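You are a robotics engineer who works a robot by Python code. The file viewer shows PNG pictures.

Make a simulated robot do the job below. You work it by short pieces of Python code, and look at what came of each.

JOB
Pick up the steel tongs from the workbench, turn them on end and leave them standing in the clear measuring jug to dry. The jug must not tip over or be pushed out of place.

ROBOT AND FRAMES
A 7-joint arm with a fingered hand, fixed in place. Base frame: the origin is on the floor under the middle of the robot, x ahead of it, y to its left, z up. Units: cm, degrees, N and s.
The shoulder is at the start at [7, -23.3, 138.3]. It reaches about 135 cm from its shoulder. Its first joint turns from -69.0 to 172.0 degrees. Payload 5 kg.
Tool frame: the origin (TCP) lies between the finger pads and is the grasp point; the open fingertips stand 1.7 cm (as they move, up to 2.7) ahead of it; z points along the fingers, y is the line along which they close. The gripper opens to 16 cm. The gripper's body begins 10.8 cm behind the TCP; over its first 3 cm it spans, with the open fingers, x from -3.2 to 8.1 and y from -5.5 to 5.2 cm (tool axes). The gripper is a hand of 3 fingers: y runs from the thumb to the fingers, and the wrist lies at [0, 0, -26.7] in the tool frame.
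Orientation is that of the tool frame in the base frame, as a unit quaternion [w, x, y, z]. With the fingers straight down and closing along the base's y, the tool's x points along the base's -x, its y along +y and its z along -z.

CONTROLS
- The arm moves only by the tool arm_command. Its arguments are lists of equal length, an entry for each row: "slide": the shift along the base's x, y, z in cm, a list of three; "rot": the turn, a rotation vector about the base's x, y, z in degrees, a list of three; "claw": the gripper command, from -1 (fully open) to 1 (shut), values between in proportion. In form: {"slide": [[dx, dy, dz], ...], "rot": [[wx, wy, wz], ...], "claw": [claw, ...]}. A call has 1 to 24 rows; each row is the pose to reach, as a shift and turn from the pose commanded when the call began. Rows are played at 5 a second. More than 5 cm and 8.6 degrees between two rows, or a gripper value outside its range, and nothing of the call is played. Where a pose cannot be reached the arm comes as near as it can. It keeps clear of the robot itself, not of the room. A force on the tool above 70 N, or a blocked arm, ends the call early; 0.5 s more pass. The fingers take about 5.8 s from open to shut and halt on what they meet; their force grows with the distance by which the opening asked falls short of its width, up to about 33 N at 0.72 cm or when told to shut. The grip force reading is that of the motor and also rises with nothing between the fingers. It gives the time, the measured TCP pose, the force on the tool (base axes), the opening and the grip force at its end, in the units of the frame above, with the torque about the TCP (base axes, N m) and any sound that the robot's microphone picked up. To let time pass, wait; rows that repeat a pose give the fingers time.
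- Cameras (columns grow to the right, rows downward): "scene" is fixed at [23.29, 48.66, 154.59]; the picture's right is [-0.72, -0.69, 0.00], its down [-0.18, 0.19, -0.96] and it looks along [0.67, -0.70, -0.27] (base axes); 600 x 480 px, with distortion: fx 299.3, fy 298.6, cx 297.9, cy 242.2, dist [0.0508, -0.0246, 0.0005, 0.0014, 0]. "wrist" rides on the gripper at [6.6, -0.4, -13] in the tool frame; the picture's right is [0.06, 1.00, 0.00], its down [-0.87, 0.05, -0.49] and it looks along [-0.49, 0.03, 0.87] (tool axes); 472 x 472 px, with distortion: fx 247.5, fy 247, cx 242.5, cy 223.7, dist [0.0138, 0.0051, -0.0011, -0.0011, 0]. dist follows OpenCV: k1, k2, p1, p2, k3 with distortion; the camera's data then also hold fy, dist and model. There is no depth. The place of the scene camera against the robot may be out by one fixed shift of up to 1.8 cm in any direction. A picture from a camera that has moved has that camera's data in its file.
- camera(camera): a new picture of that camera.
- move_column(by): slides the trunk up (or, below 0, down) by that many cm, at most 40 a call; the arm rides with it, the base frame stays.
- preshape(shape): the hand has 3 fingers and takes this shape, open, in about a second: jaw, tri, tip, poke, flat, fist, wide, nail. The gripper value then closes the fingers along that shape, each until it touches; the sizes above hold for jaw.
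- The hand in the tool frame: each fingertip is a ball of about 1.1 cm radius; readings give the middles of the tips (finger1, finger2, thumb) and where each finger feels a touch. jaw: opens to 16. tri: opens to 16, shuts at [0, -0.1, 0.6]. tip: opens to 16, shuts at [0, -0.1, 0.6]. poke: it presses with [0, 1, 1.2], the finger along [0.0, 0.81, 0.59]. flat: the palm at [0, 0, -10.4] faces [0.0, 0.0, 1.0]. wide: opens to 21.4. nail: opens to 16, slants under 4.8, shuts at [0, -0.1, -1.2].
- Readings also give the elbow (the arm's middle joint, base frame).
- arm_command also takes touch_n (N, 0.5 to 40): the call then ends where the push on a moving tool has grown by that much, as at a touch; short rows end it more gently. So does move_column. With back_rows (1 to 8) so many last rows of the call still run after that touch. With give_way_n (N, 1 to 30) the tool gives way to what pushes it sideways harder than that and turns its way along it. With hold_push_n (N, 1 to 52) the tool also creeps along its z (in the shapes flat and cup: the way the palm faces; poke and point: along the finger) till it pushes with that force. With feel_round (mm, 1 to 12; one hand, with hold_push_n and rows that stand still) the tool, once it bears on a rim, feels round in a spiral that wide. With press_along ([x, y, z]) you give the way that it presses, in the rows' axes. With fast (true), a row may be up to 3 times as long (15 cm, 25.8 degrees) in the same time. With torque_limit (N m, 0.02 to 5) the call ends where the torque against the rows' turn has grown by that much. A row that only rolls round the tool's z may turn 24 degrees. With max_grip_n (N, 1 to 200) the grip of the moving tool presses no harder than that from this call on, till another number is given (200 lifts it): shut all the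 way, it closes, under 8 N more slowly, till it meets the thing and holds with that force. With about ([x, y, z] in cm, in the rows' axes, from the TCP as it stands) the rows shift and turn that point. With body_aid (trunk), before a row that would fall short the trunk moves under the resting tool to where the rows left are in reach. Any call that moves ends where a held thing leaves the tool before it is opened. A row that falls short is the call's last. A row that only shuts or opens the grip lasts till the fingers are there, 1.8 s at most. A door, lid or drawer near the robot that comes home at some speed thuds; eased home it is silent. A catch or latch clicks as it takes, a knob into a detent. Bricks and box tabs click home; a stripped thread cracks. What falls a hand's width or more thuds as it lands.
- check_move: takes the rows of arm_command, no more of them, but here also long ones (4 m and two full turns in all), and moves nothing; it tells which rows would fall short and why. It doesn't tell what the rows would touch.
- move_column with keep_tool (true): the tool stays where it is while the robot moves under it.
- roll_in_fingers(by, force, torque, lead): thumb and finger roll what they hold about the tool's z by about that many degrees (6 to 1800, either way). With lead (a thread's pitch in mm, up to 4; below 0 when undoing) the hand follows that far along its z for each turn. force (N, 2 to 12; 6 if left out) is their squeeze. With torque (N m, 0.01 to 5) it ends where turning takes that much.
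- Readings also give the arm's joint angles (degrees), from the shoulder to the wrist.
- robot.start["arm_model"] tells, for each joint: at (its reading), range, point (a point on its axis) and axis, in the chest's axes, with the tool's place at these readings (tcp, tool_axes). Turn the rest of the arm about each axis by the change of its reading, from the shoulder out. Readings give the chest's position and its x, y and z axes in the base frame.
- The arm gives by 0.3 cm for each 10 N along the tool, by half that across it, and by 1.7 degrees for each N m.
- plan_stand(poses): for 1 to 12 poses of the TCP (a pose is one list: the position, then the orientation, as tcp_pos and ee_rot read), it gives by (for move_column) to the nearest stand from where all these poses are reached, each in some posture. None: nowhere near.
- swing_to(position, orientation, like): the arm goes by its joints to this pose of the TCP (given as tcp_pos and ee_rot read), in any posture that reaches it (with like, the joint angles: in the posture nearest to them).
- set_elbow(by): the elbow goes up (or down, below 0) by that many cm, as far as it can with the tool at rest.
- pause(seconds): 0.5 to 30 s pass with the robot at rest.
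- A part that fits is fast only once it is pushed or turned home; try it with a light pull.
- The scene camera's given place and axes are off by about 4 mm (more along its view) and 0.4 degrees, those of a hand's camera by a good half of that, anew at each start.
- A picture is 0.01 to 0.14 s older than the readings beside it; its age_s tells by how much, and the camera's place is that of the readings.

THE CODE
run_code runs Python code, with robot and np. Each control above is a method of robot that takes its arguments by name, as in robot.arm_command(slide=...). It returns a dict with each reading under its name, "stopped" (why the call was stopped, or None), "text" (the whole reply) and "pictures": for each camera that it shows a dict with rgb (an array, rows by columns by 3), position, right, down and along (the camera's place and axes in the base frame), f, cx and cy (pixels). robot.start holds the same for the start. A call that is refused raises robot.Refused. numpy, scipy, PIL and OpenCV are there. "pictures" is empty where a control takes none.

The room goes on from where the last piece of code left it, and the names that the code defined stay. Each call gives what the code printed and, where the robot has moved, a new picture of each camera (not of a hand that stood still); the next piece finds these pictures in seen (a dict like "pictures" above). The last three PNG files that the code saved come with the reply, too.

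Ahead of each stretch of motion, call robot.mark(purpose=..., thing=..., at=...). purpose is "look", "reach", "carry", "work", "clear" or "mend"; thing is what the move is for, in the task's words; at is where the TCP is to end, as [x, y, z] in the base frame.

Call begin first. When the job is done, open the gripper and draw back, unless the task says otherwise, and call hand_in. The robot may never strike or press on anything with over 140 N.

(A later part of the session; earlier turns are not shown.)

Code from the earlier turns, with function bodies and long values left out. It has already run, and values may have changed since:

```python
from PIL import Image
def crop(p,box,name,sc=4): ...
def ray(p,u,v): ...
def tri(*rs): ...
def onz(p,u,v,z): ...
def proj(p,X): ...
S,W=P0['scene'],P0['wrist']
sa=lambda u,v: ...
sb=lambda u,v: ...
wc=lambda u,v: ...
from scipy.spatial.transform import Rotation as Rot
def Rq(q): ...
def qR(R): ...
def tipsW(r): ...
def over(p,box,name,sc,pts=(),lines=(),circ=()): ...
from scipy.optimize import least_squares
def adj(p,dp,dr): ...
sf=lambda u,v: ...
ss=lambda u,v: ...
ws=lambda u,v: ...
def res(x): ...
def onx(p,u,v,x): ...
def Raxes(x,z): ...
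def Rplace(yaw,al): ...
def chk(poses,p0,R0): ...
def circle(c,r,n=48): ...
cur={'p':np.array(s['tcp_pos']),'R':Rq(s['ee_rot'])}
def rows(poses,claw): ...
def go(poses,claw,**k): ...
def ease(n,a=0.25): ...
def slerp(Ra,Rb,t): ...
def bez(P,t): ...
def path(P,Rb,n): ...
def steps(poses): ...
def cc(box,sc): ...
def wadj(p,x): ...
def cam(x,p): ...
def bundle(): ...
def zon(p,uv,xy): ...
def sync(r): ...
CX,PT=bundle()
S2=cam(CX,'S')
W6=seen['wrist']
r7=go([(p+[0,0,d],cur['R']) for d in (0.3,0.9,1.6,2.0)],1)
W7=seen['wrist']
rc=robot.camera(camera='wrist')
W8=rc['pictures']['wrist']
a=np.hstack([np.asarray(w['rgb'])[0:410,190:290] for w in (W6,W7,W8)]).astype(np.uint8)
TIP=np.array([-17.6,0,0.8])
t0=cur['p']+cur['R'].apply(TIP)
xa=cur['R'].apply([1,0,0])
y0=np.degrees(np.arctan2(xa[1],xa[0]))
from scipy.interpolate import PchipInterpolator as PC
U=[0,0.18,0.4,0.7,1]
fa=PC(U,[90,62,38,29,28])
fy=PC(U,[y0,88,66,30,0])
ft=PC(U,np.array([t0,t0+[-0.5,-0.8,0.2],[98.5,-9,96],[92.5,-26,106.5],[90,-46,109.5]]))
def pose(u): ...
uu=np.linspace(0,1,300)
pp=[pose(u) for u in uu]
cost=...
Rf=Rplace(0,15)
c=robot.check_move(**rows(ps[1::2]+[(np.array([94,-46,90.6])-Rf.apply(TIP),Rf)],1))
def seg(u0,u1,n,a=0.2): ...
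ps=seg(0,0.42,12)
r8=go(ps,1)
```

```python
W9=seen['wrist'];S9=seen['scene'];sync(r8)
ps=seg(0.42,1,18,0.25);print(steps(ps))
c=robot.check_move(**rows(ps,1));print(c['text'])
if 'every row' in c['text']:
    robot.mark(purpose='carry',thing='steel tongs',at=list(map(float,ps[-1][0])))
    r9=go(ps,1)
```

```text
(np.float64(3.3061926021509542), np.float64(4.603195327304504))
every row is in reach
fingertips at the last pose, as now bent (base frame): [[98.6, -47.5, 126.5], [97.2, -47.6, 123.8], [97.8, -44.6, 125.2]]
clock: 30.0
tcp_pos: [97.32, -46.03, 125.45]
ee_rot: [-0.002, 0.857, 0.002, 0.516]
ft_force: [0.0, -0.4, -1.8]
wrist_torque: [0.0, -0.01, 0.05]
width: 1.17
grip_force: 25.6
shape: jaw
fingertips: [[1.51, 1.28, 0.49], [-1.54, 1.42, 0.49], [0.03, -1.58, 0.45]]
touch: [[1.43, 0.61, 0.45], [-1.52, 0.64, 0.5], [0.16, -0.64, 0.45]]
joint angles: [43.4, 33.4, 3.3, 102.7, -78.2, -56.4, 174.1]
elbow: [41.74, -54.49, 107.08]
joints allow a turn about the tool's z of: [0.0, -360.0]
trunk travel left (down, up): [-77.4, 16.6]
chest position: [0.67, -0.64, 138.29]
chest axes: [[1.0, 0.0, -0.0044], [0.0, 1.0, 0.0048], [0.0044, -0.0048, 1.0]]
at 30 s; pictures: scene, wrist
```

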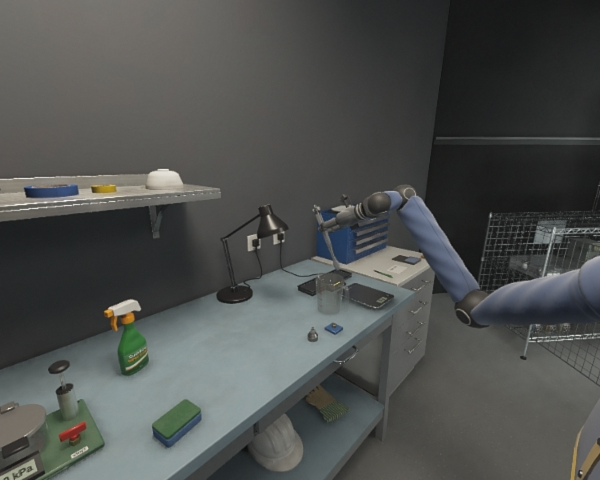

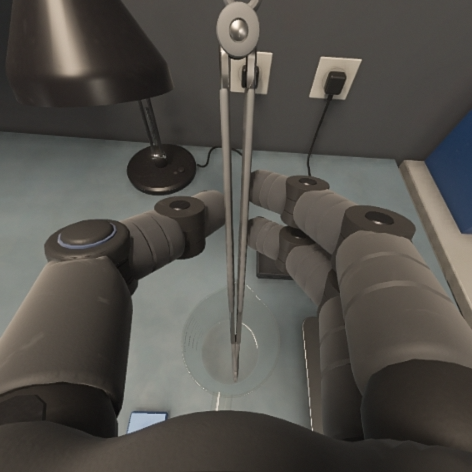

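```python
W10=seen['wrist'];S10=seen['scene'];sync(r9)
def enh(p,box,name,sc,g=3):
    im=np.asarray(p['rgb'])[box[1]:box[3],box[0]:box[2]].astype(float)
    im=np.clip((im-np.median(im,axis=(0,1)))*g+128,0,255).astype(np.uint8)
    Image.fromarray(im).resize((im.shape[1]*sc,im.shape[0]*sc),Image.BICUBIC).save(name)
enh(W10,(165,270,300,420),'a.png',7,4)
over(adj(S10,CX[:3],CX[3:6]),(295,195,385,325),'b.png',8,pts=[cur['p']+cur['R'].apply(TIP)],circ=[(t,1.1) for t in tipsW(r9)])
over(adj(S9,CX[:3],CX[3:6]),(190,255,290,340),'c.png',10,pts=[np.array(r8['tcp_pos'])+Rq(r8['ee_rot']).apply(TIP)],circ=[(t,1.1) for t in tipsW(r8)])
print('lamp shade',*tri(ray(S2,273,232),ray(cam(CX,W10),92,88)))
```

```text
lamp shade [112.19 -31.43 123.78] [0.45, 0.45]
at 30 s; pictures: a.png, b.png, c.png
```

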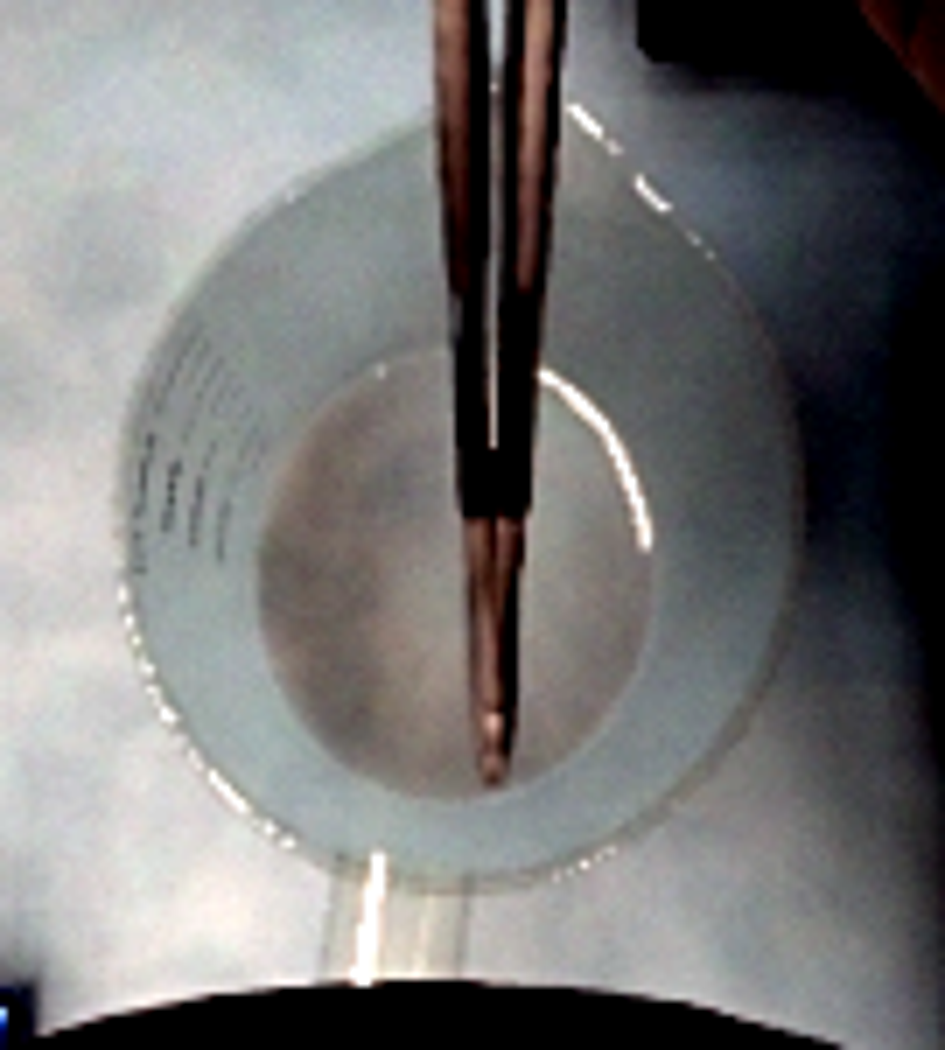

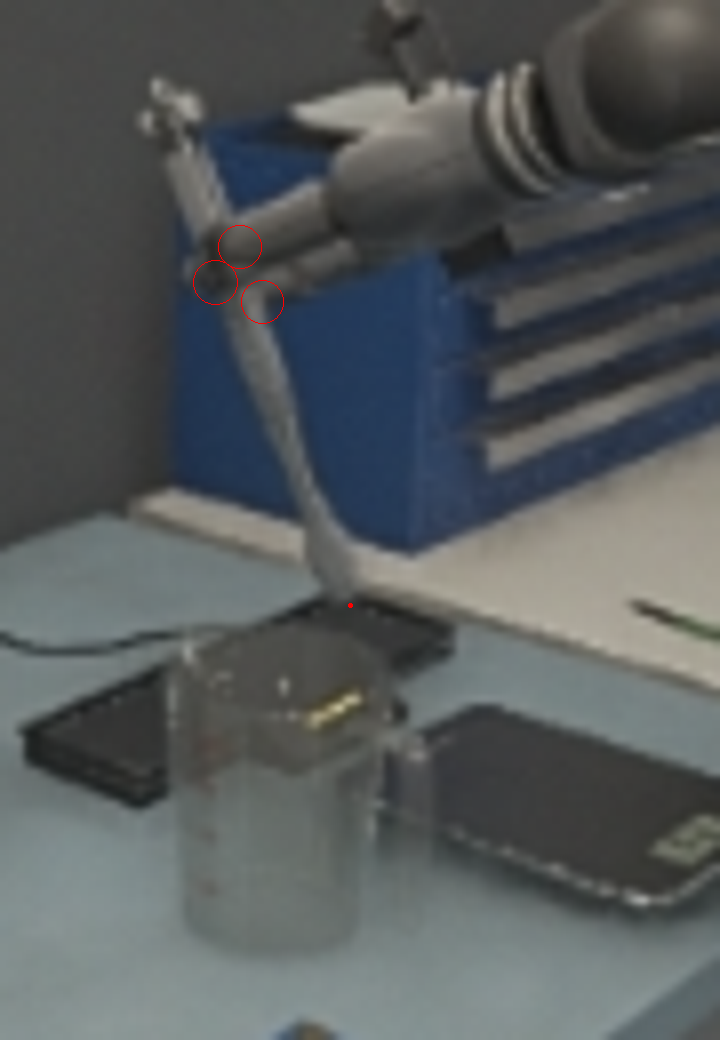

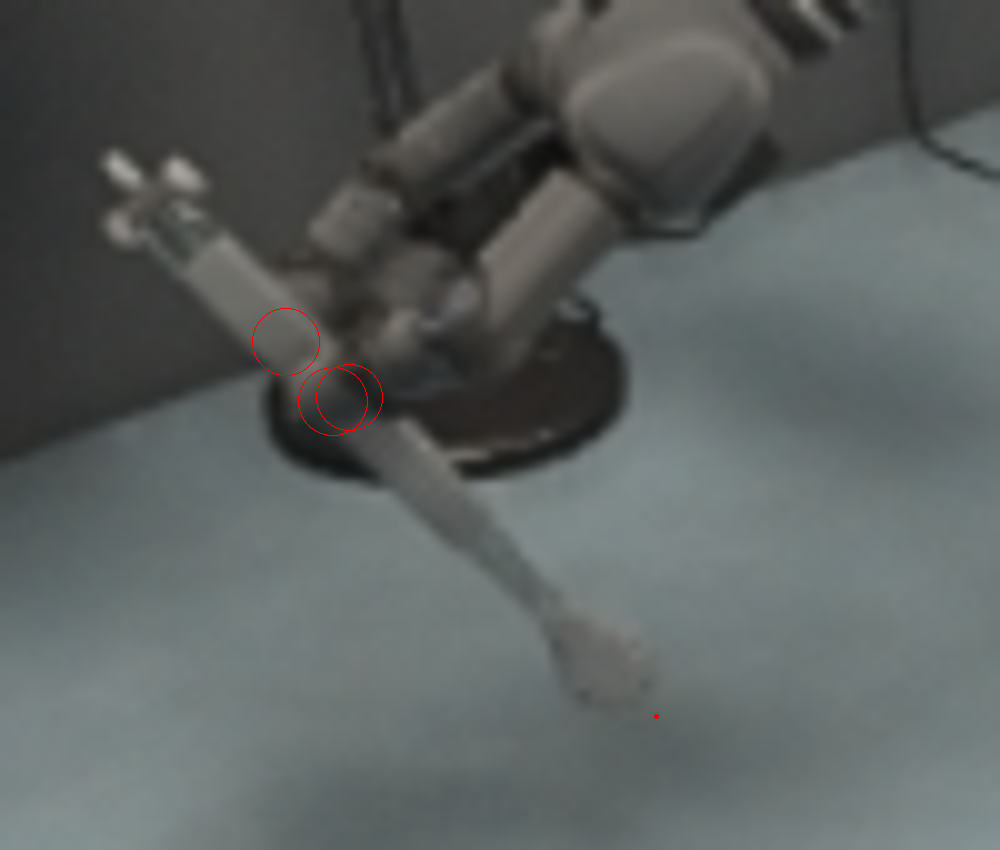

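```python
g1=cc((165,270),7)
rim=[(115,520),(126,400),(170,300),(240,222),(122,610),(165,718),(235,808),(330,870),(440,893),(560,880),(670,818),(750,715),(795,590),(805,490),(785,375),(740,285)]
flo=[(259,580),(280,470),(330,395),(400,352),(580,395),(630,470),(655,570),(635,680),(570,765),(460,800),(360,775),(290,700)]
def fitc(P):
    P=np.array(P)[:,:2];f=least_squares(lambda x:np.linalg.norm(P-x[:2],axis=1)-x[2],[*P.mean(0),5]);return f.x,round(float(np.std(f.fun)),2)
for Wc in (W10,cam(CX,W10)):
    for z in (104.3,105,105.7):print('rim',z,*fitc([onz(Wc,*g1(*u),z) for u in rim]))
    print('floor',*fitc([onz(Wc,*g1(*u),90.8) for u in flo]))
    print('spout',onz(Wc,*g1(525,80),105),'handle',onz(Wc,*g1(395,960),104))
    X,e=tri(ray(Wc,*g1(492,788)),ray(S2,*cc((295,195),8)(345,600)));print(X,e,cur['R'].inv().apply(X-cur['p']))
X,e=tri(ray(cam(CX,W9),237,381),ray(S2,*cc((190,255),10)(640,706)));print(X,e,Rq(r8['ee_rot']).inv().apply(X-r8['tcp_pos']))
X,e=tri(ray(cam(CX,W9),239,30),ray(S2,*cc((190,255),10)(184,173)));print('pin',X,e,Rq(r8['ee_rot']).inv().apply(X-r8['tcp_pos']))
Wc=cam(CX,W10)
cr,_=fitc([onz(Wc,*g1(*u),105) for u in rim]);cf,_=fitc([onz(Wc,*g1(*u),90.8) for u in flo])
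over(S2,(305,265,360,325),'a.png',16,lines=[circle([*cf[:2],90.3],cf[2]+.3),circle([*cr[:2],105],cr[2])])
```

```text
rim 104.3 [ 93.71 -45.74   6.05] 0.04
rim 105 [ 93.61 -45.74   5.92] 0.04
rim 105.7 [ 93.51 -45.74   5.79] 0.04
floor [ 93.68 -45.78   4.83] 0.1
spout [100.6 -46.5 105. ] handle [ 86.81 -45.13 104.  ]
[ 89.5  -46.04 109.88] [0.54, 0.54] [-17.42  -0.02   0.37]
rim 104.3 [ 93.72 -46.18   6.01] 0.04
rim 105 [ 93.63 -46.17   5.88] 0.04
rim 105.7 [ 93.53 -46.17   5.75] 0.04
floor [ 93.66 -46.29   4.8 ] 0.09
spout [100.57 -46.87 105.  ] handle [ 86.87 -45.62 104.  ]
[ 89.64 -46.41 109.74] [0.64, 0.64] [-17.48   0.36   0.57]
[ 99.16 -10.28  96.47] [0.51, 0.51] [-17.82   1.2    0.77]
pin [104.22   3.06 118.53] [0.28, 0.28] [ 8.33 -0.24 -1.41]
at 30 s; pictures: a.png
```

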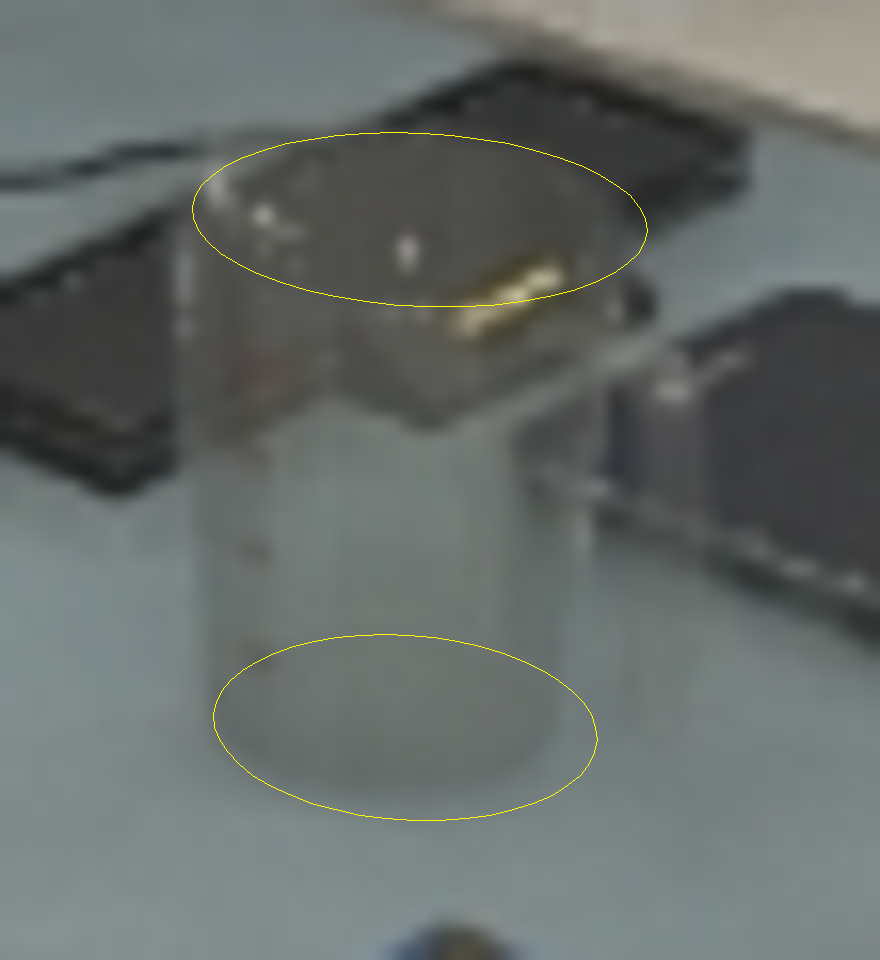

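```python
TIP=np.array([-17.6,0,0.6]);Rf=Rplace(0,18.8)
ta=cur['p']+cur['R'].apply(TIP)
ps=[]
for t in ease(15):
    R=slerp(cur['R'],Rf,1-(1-t)**2)
    ps.append((bez([ta,[93.2,-45.7,107.5],[93.0,-45.6,101],[93.0,-45.6,93.0]],t)-R.apply(TIP),R))
print(steps(ps))
for p,R in ps[::2]:print(p,p+R.apply(TIP))
c=robot.check_move(**rows(ps+[(ps[-1][0]+[0.2,0,-2.3],Rf)],1));print(c['text'])
if 'every row' in c['text']:
    robot.mark(purpose='carry',thing='steel tongs',at=list(map(float,ps[-1][0])))
    r10=go(ps,1)
```

```text
(np.float64(1.7722194176600539), np.float64(1.2165122546133091))
[ 97.45 -46.01 125.35] [ 89.86 -46.03 109.46]
[ 97.93 -45.91 124.66] [ 90.86 -45.92 108.53]
[ 98.32 -45.79 123.05] [ 91.91 -45.8  106.65]
[ 98.43 -45.71 120.8 ] [ 92.55 -45.71 104.2 ]
[ 98.36 -45.65 118.01] [ 92.87 -45.65 101.27]
[ 98.22 -45.61 114.74] [ 92.99 -45.62  97.93]
[ 98.12 -45.6  111.46] [ 93.   -45.6   94.61]
[ 98.1  -45.6  109.85] [ 93.  -45.6  93. ]
every row is in reach
fingertips at the last pose, as now bent (base frame): [[99.4, -47.0, 108.7], [98.5, -47.1, 105.9], [98.9, -44.1, 107.3]]
clock: 33.2
tcp_pos: [98.2, -45.44, 109.72]
ee_rot: [0.002, 0.814, -0.001, 0.581]
ft_force: [-0.1, -0.1, -1.1]
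wrist_torque: [-0.01, -0.03, 0.06]
width: 1.17
grip_force: 26.2
shape: jaw
fingertips: [[1.51, 1.28, 0.49], [-1.54, 1.42, 0.49], [0.03, -1.58, 0.45]]
touch: [[1.56, 0.55, 0.49], [-1.54, 0.63, 0.58], [0.14, -0.7, 0.41]]
joint angles: [21.5, 31.4, 1.3, 104.3, -30.3, -46.3, 136.8]
elbow: [28.25, -52.73, 95.4]
joints allow a turn about the tool's z of: [90.0, -350.0]
trunk travel left (down, up): [-77.4, 16.6]
chest position: [0.48, -0.73, 138.4]
chest axes: [[1.0, 0.0, -0.0038], [0.0, 1.0, 0.0047], [0.0038, -0.0047, 1.0]]
at 33 s; pictures: scene, wrist
```

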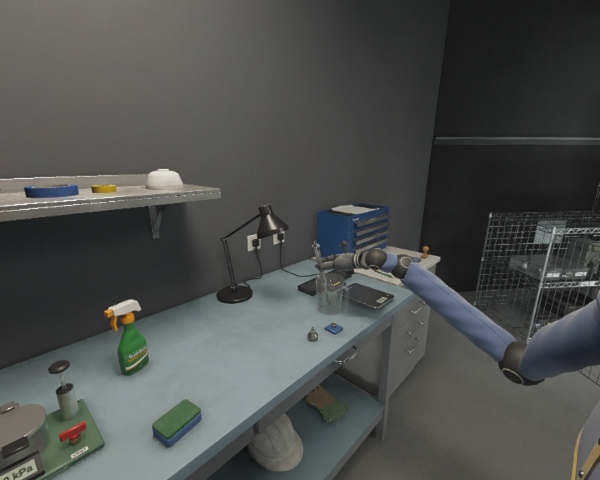

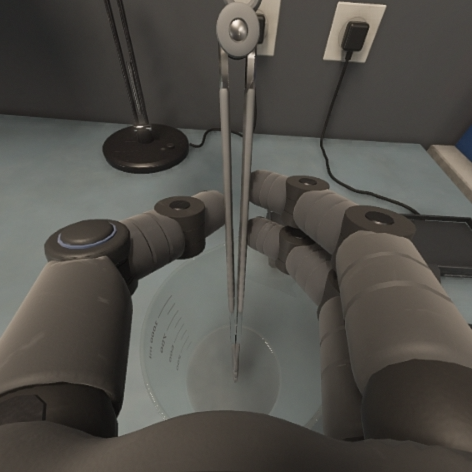

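```python
W11=seen['wrist'];S11=seen['scene'];sync(r10)
enh(W11,(125,215,335,435),'a.png',5,4)
over(cam(CX,W11),(125,215,335,435),'b.png',5,lines=[circle([93.65,-46.2,104.7],5.94),circle([93.66,-46.29,90.8],4.8)])
over(adj(S11,CX[:3],CX[3:6]),(300,230,380,325),'c.png',10)
```

```text
at 33 s; pictures: a.png, b.png, c.png
```

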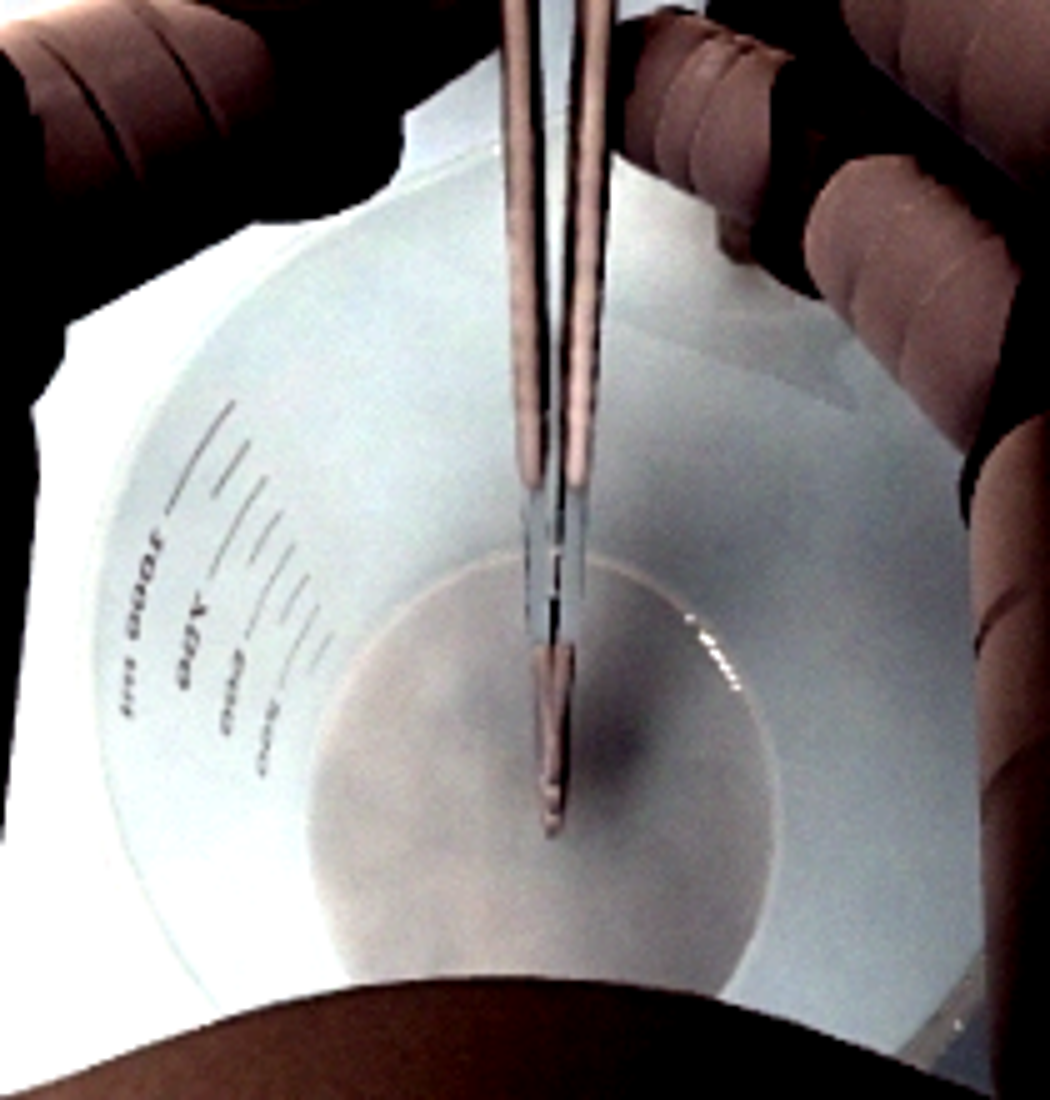

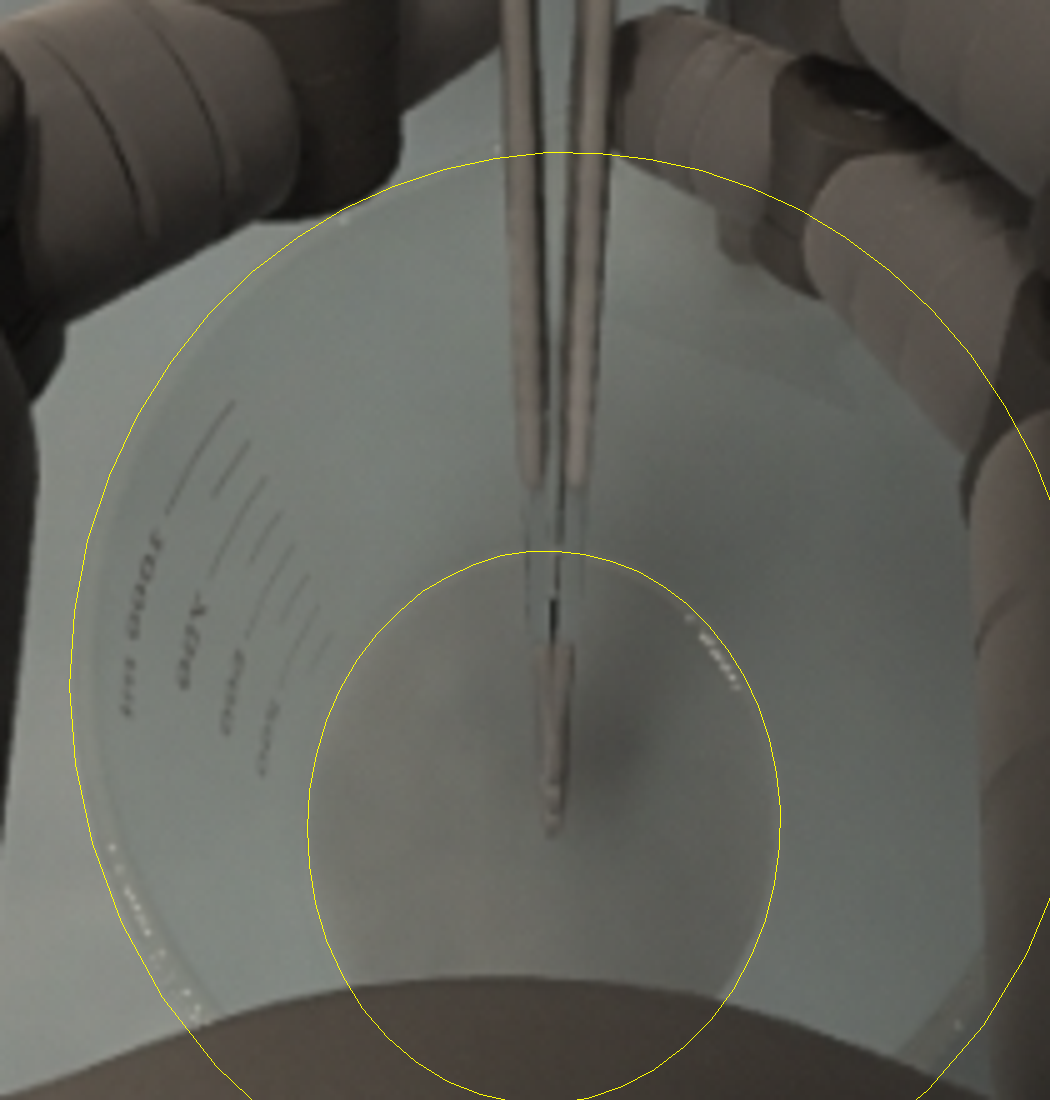

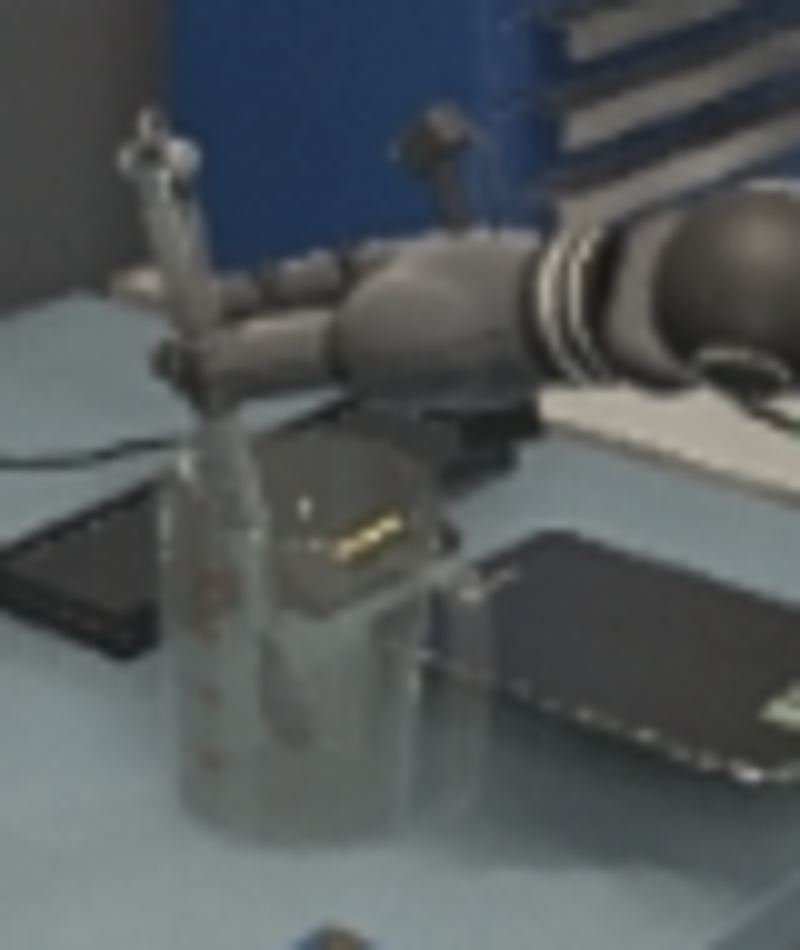

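```python
p=cur['p'].copy();print(p+cur['R'].apply(TIP))
ds=[0.4,0.85,1.25,1.5,1.7,1.85,1.95,2.05]
ps=[(p+[0.12*d/2.05,0,-d],cur['R']) for d in ds]
robot.mark(purpose='carry',thing='steel tongs',at=list(map(float,ps[-1][0])))
r11=go(ps,1,touch_n=2)
print(tipsW(r11),np.array(r11['tcp_pos'])+Rq(r11['ee_rot']).apply(TIP))
```

```text
[ 93.05 -45.45  92.88]
clock: 35.0
tcp_pos: [98.25, -45.61, 108.13]
ee_rot: [0.003, 0.814, -0.001, 0.581]
ft_force: [0.9, 0.1, -0.2]
wrist_torque: [-0.01, 0.01, 0.02]
width: 1.18
grip_force: 26.2
shape: jaw
fingertips: [[1.51, 1.28, 0.49], [-1.54, 1.42, 0.49], [0.03, -1.58, 0.45]]
touch: [[1.5, 0.56, 0.57], [-1.52, 0.6, 0.47], [0.09, -0.67, 0.35]]
joint angles: [20.6, 31.1, 1.0, 103.7, -28.6, -45.3, 135.2]
elbow: [27.28, -52.31, 94.56]
joints allow a turn about the tool's z of: [90.0, -350.0]
trunk travel left (down, up): [-77.4, 16.6]
chest position: [0.46, -0.72, 138.39]
chest axes: [[1.0, 0.0, -0.0037], [0.0, 1.0, 0.0046], [0.0037, -0.0046, 1.0]]
stopped in row 7: the force on the tool changed by as much as was asked; the commanded pose now lies on the row's line, as far along as the tool got
[[ 99.2  -46.89 109.4 ]
 [ 98.21 -47.04 106.52]
 [ 98.69 -44.03 108.01]] [ 93.1  -45.65  91.29]
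at 35 s; pictures: scene, wrist
```

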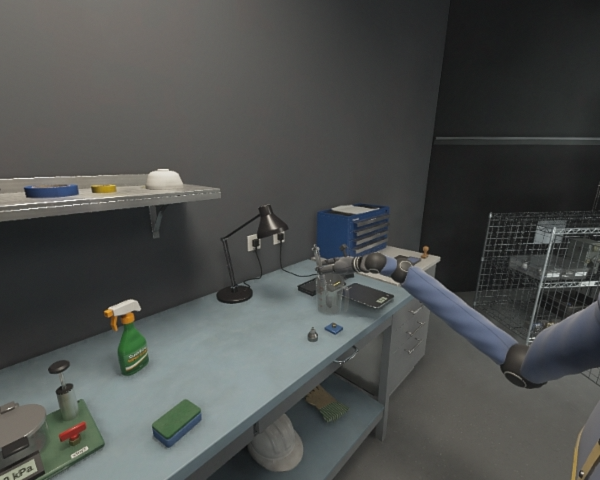

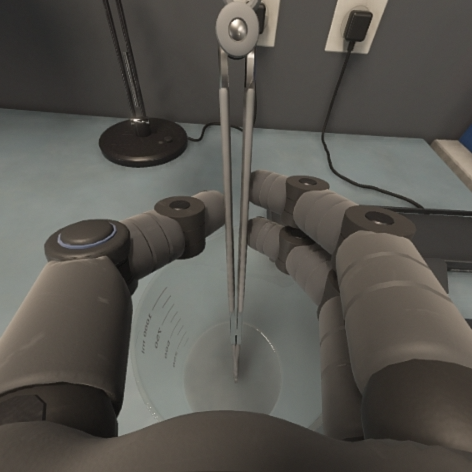

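```python
W12=seen['wrist'];sync(r11)
tp=cur['p']+cur['R'].apply(TIP)
ws_=[1.2,1.6,2.0,2.4,2.8,3.15,3.5,3.85,4.2,4.7,5.3]
ps=[]
for i in range(len(ws_)):
    R=Rot.from_euler('y',1.3*min(1,(i+1)/4),degrees=True)*cur['R'];ps.append((tp-R.apply(TIP),R))
robot.mark(purpose='clear',thing='steel tongs',at=list(map(float,ps[-1][0])))
r12=go(ps,[1-w/8 for w in ws_])
```

```text
clock: 38.1
tcp_pos: [98.58, -45.64, 108.13]
ee_rot: [0.002, 0.817, -0.001, 0.576]
ft_force: [-0.4, -0.6, 0.4]
mean force: [0.11, 0.01, 0.15]
wrist_torque: [0.0, 0.0, -0.01]
width: 5.11
grip_force: 0.1
shape: jaw
fingertips: [[1.54, 3.64, 0.57], [-1.45, 3.61, 0.75], [0.06, -3.81, 0.46]]
joint angles: [21.4, 30.9, 0.9, 103.1, -29.7, -46.0, 135.8]
elbow: [28.28, -52.17, 95.12]
joints allow a turn about the tool's z of: [90.0, -350.0]
trunk travel left (down, up): [-77.4, 16.6]
chest position: [0.46, -0.71, 138.4]
chest axes: [[1.0, 0.0, -0.0037], [0.0, 1.0, 0.0046], [0.0037, -0.0046, 1.0]]
at 38 s; pictures: scene, wrist
```

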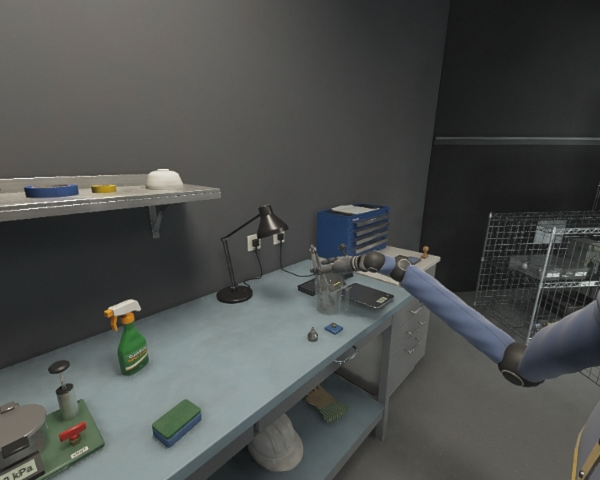

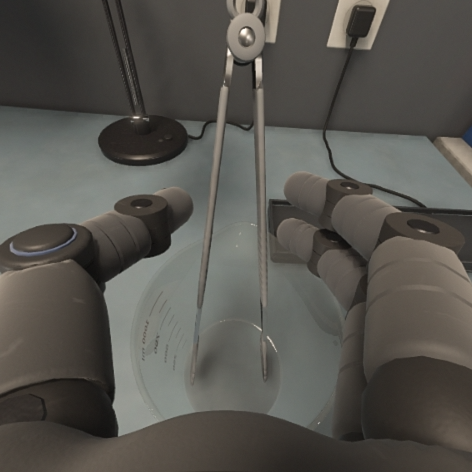

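```python
sync(r12);p=cur['p'].copy()
ps=path([p+[-6,0,4.5],p+[-17,0,10]],cur['R'],13);print(steps(ps))
c=robot.check_move(**rows(ps,-1));print(c['text'])
if 'every row' in c['text']:
    robot.mark(purpose='clear',thing='steel tongs',at=list(map(float,ps[-1][0])))
    r13=go(ps,-1)
```

```text
(np.float64(2.1081753275891915), np.float64(6.361170026903999e-15))
every row is in reach
fingertips at the last pose, as now bent (base frame): [[82.8, -49.4, 119.3], [81.9, -49.3, 116.4], [82.2, -41.9, 117.9]]
clock: 41.1
tcp_pos: [81.85, -45.51, 118.18]
ee_rot: [0.004, 0.819, -0.001, 0.574]
ft_force: [0.0, -0.2, 0.4]
wrist_torque: [0.03, -0.02, -0.05]
width: 16.02
grip_force: 0.0
shape: jaw
fingertips: [[1.37, 9.05, 0.58], [-1.52, 9.08, 0.61], [-0.02, -9.25, 0.41]]
joint angles: [15.1, 38.6, 13.3, 126.0, -59.4, -51.9, 168.1]
elbow: [21.84, -59.22, 97.26]
joints allow a turn about the tool's z of: [10.0, -350.0]
trunk travel left (down, up): [-77.4, 16.6]
chest position: [0.46, -0.68, 138.33]
chest axes: [[1.0, 0.0001, -0.0027], [-0.0001, 1.0, 0.0049], [0.0027, -0.0049, 1.0]]
at 41 s; pictures: scene, wrist
```

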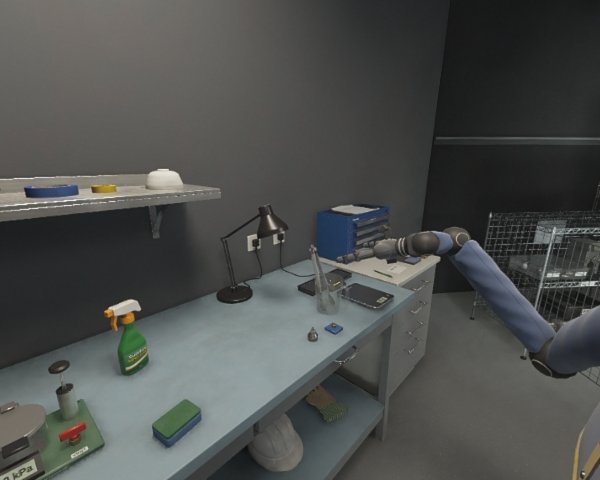

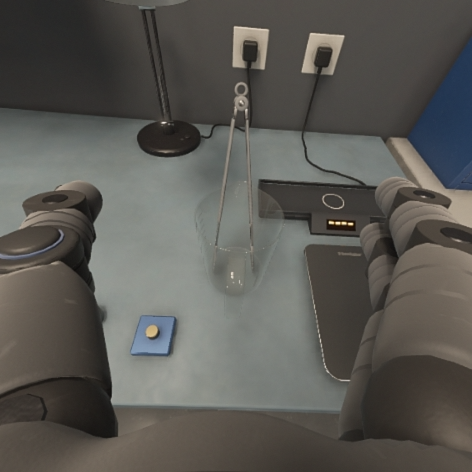

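```python
a=np.hstack([np.asarray(w['rgb'])[235:350,290:400] for w in (S,seen['scene'])]).astype(np.uint8)
Image.fromarray(a).resize((1320,690),Image.BICUBIC).save('a.png')
over(cam(CX,seen['wrist']),(170,70,310,330),'b.png',4,lines=[circle([93.65,-46.2,104.7],5.94),circle([93.66,-46.29,90.8],4.8)])
```

```text
at 41 s; pictures: a.png, b.png
```

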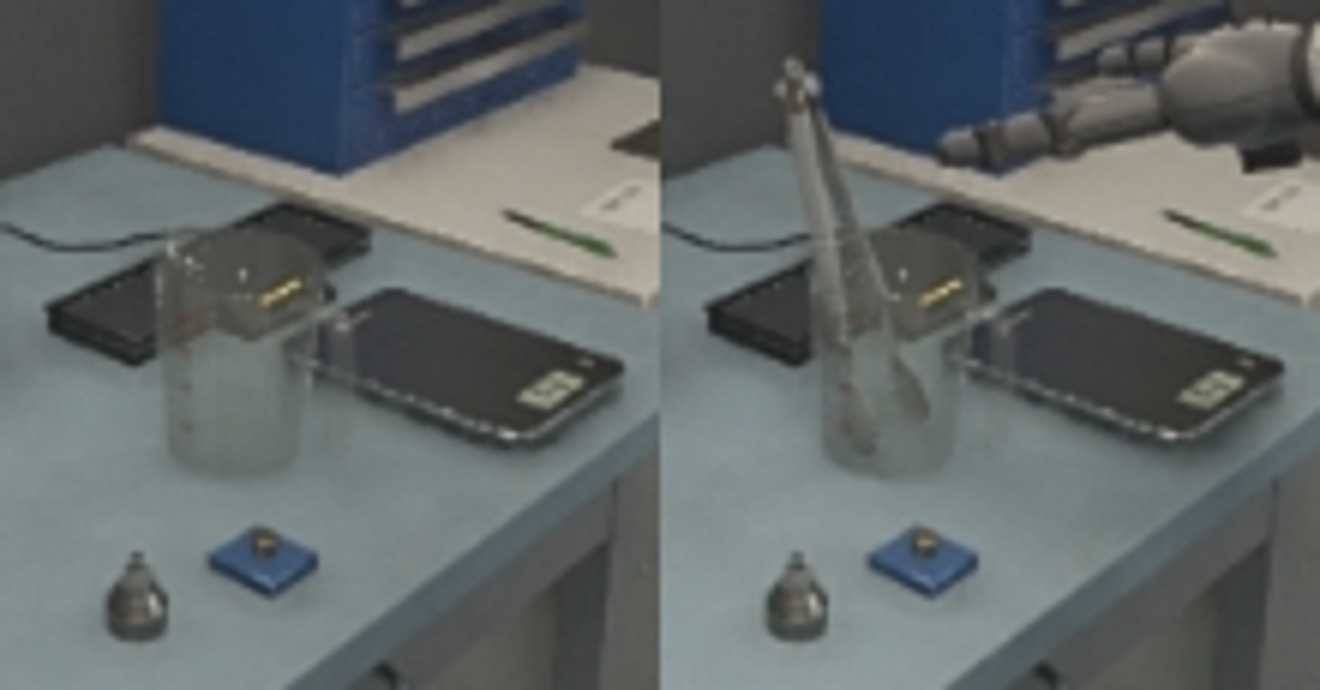

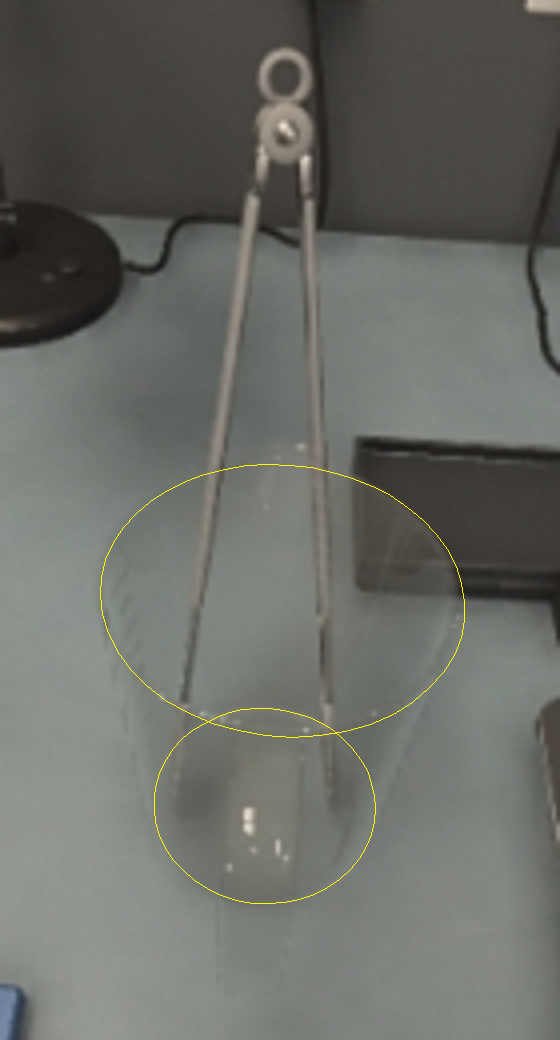

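Request:
hand_in()

```text
Handed in.
```

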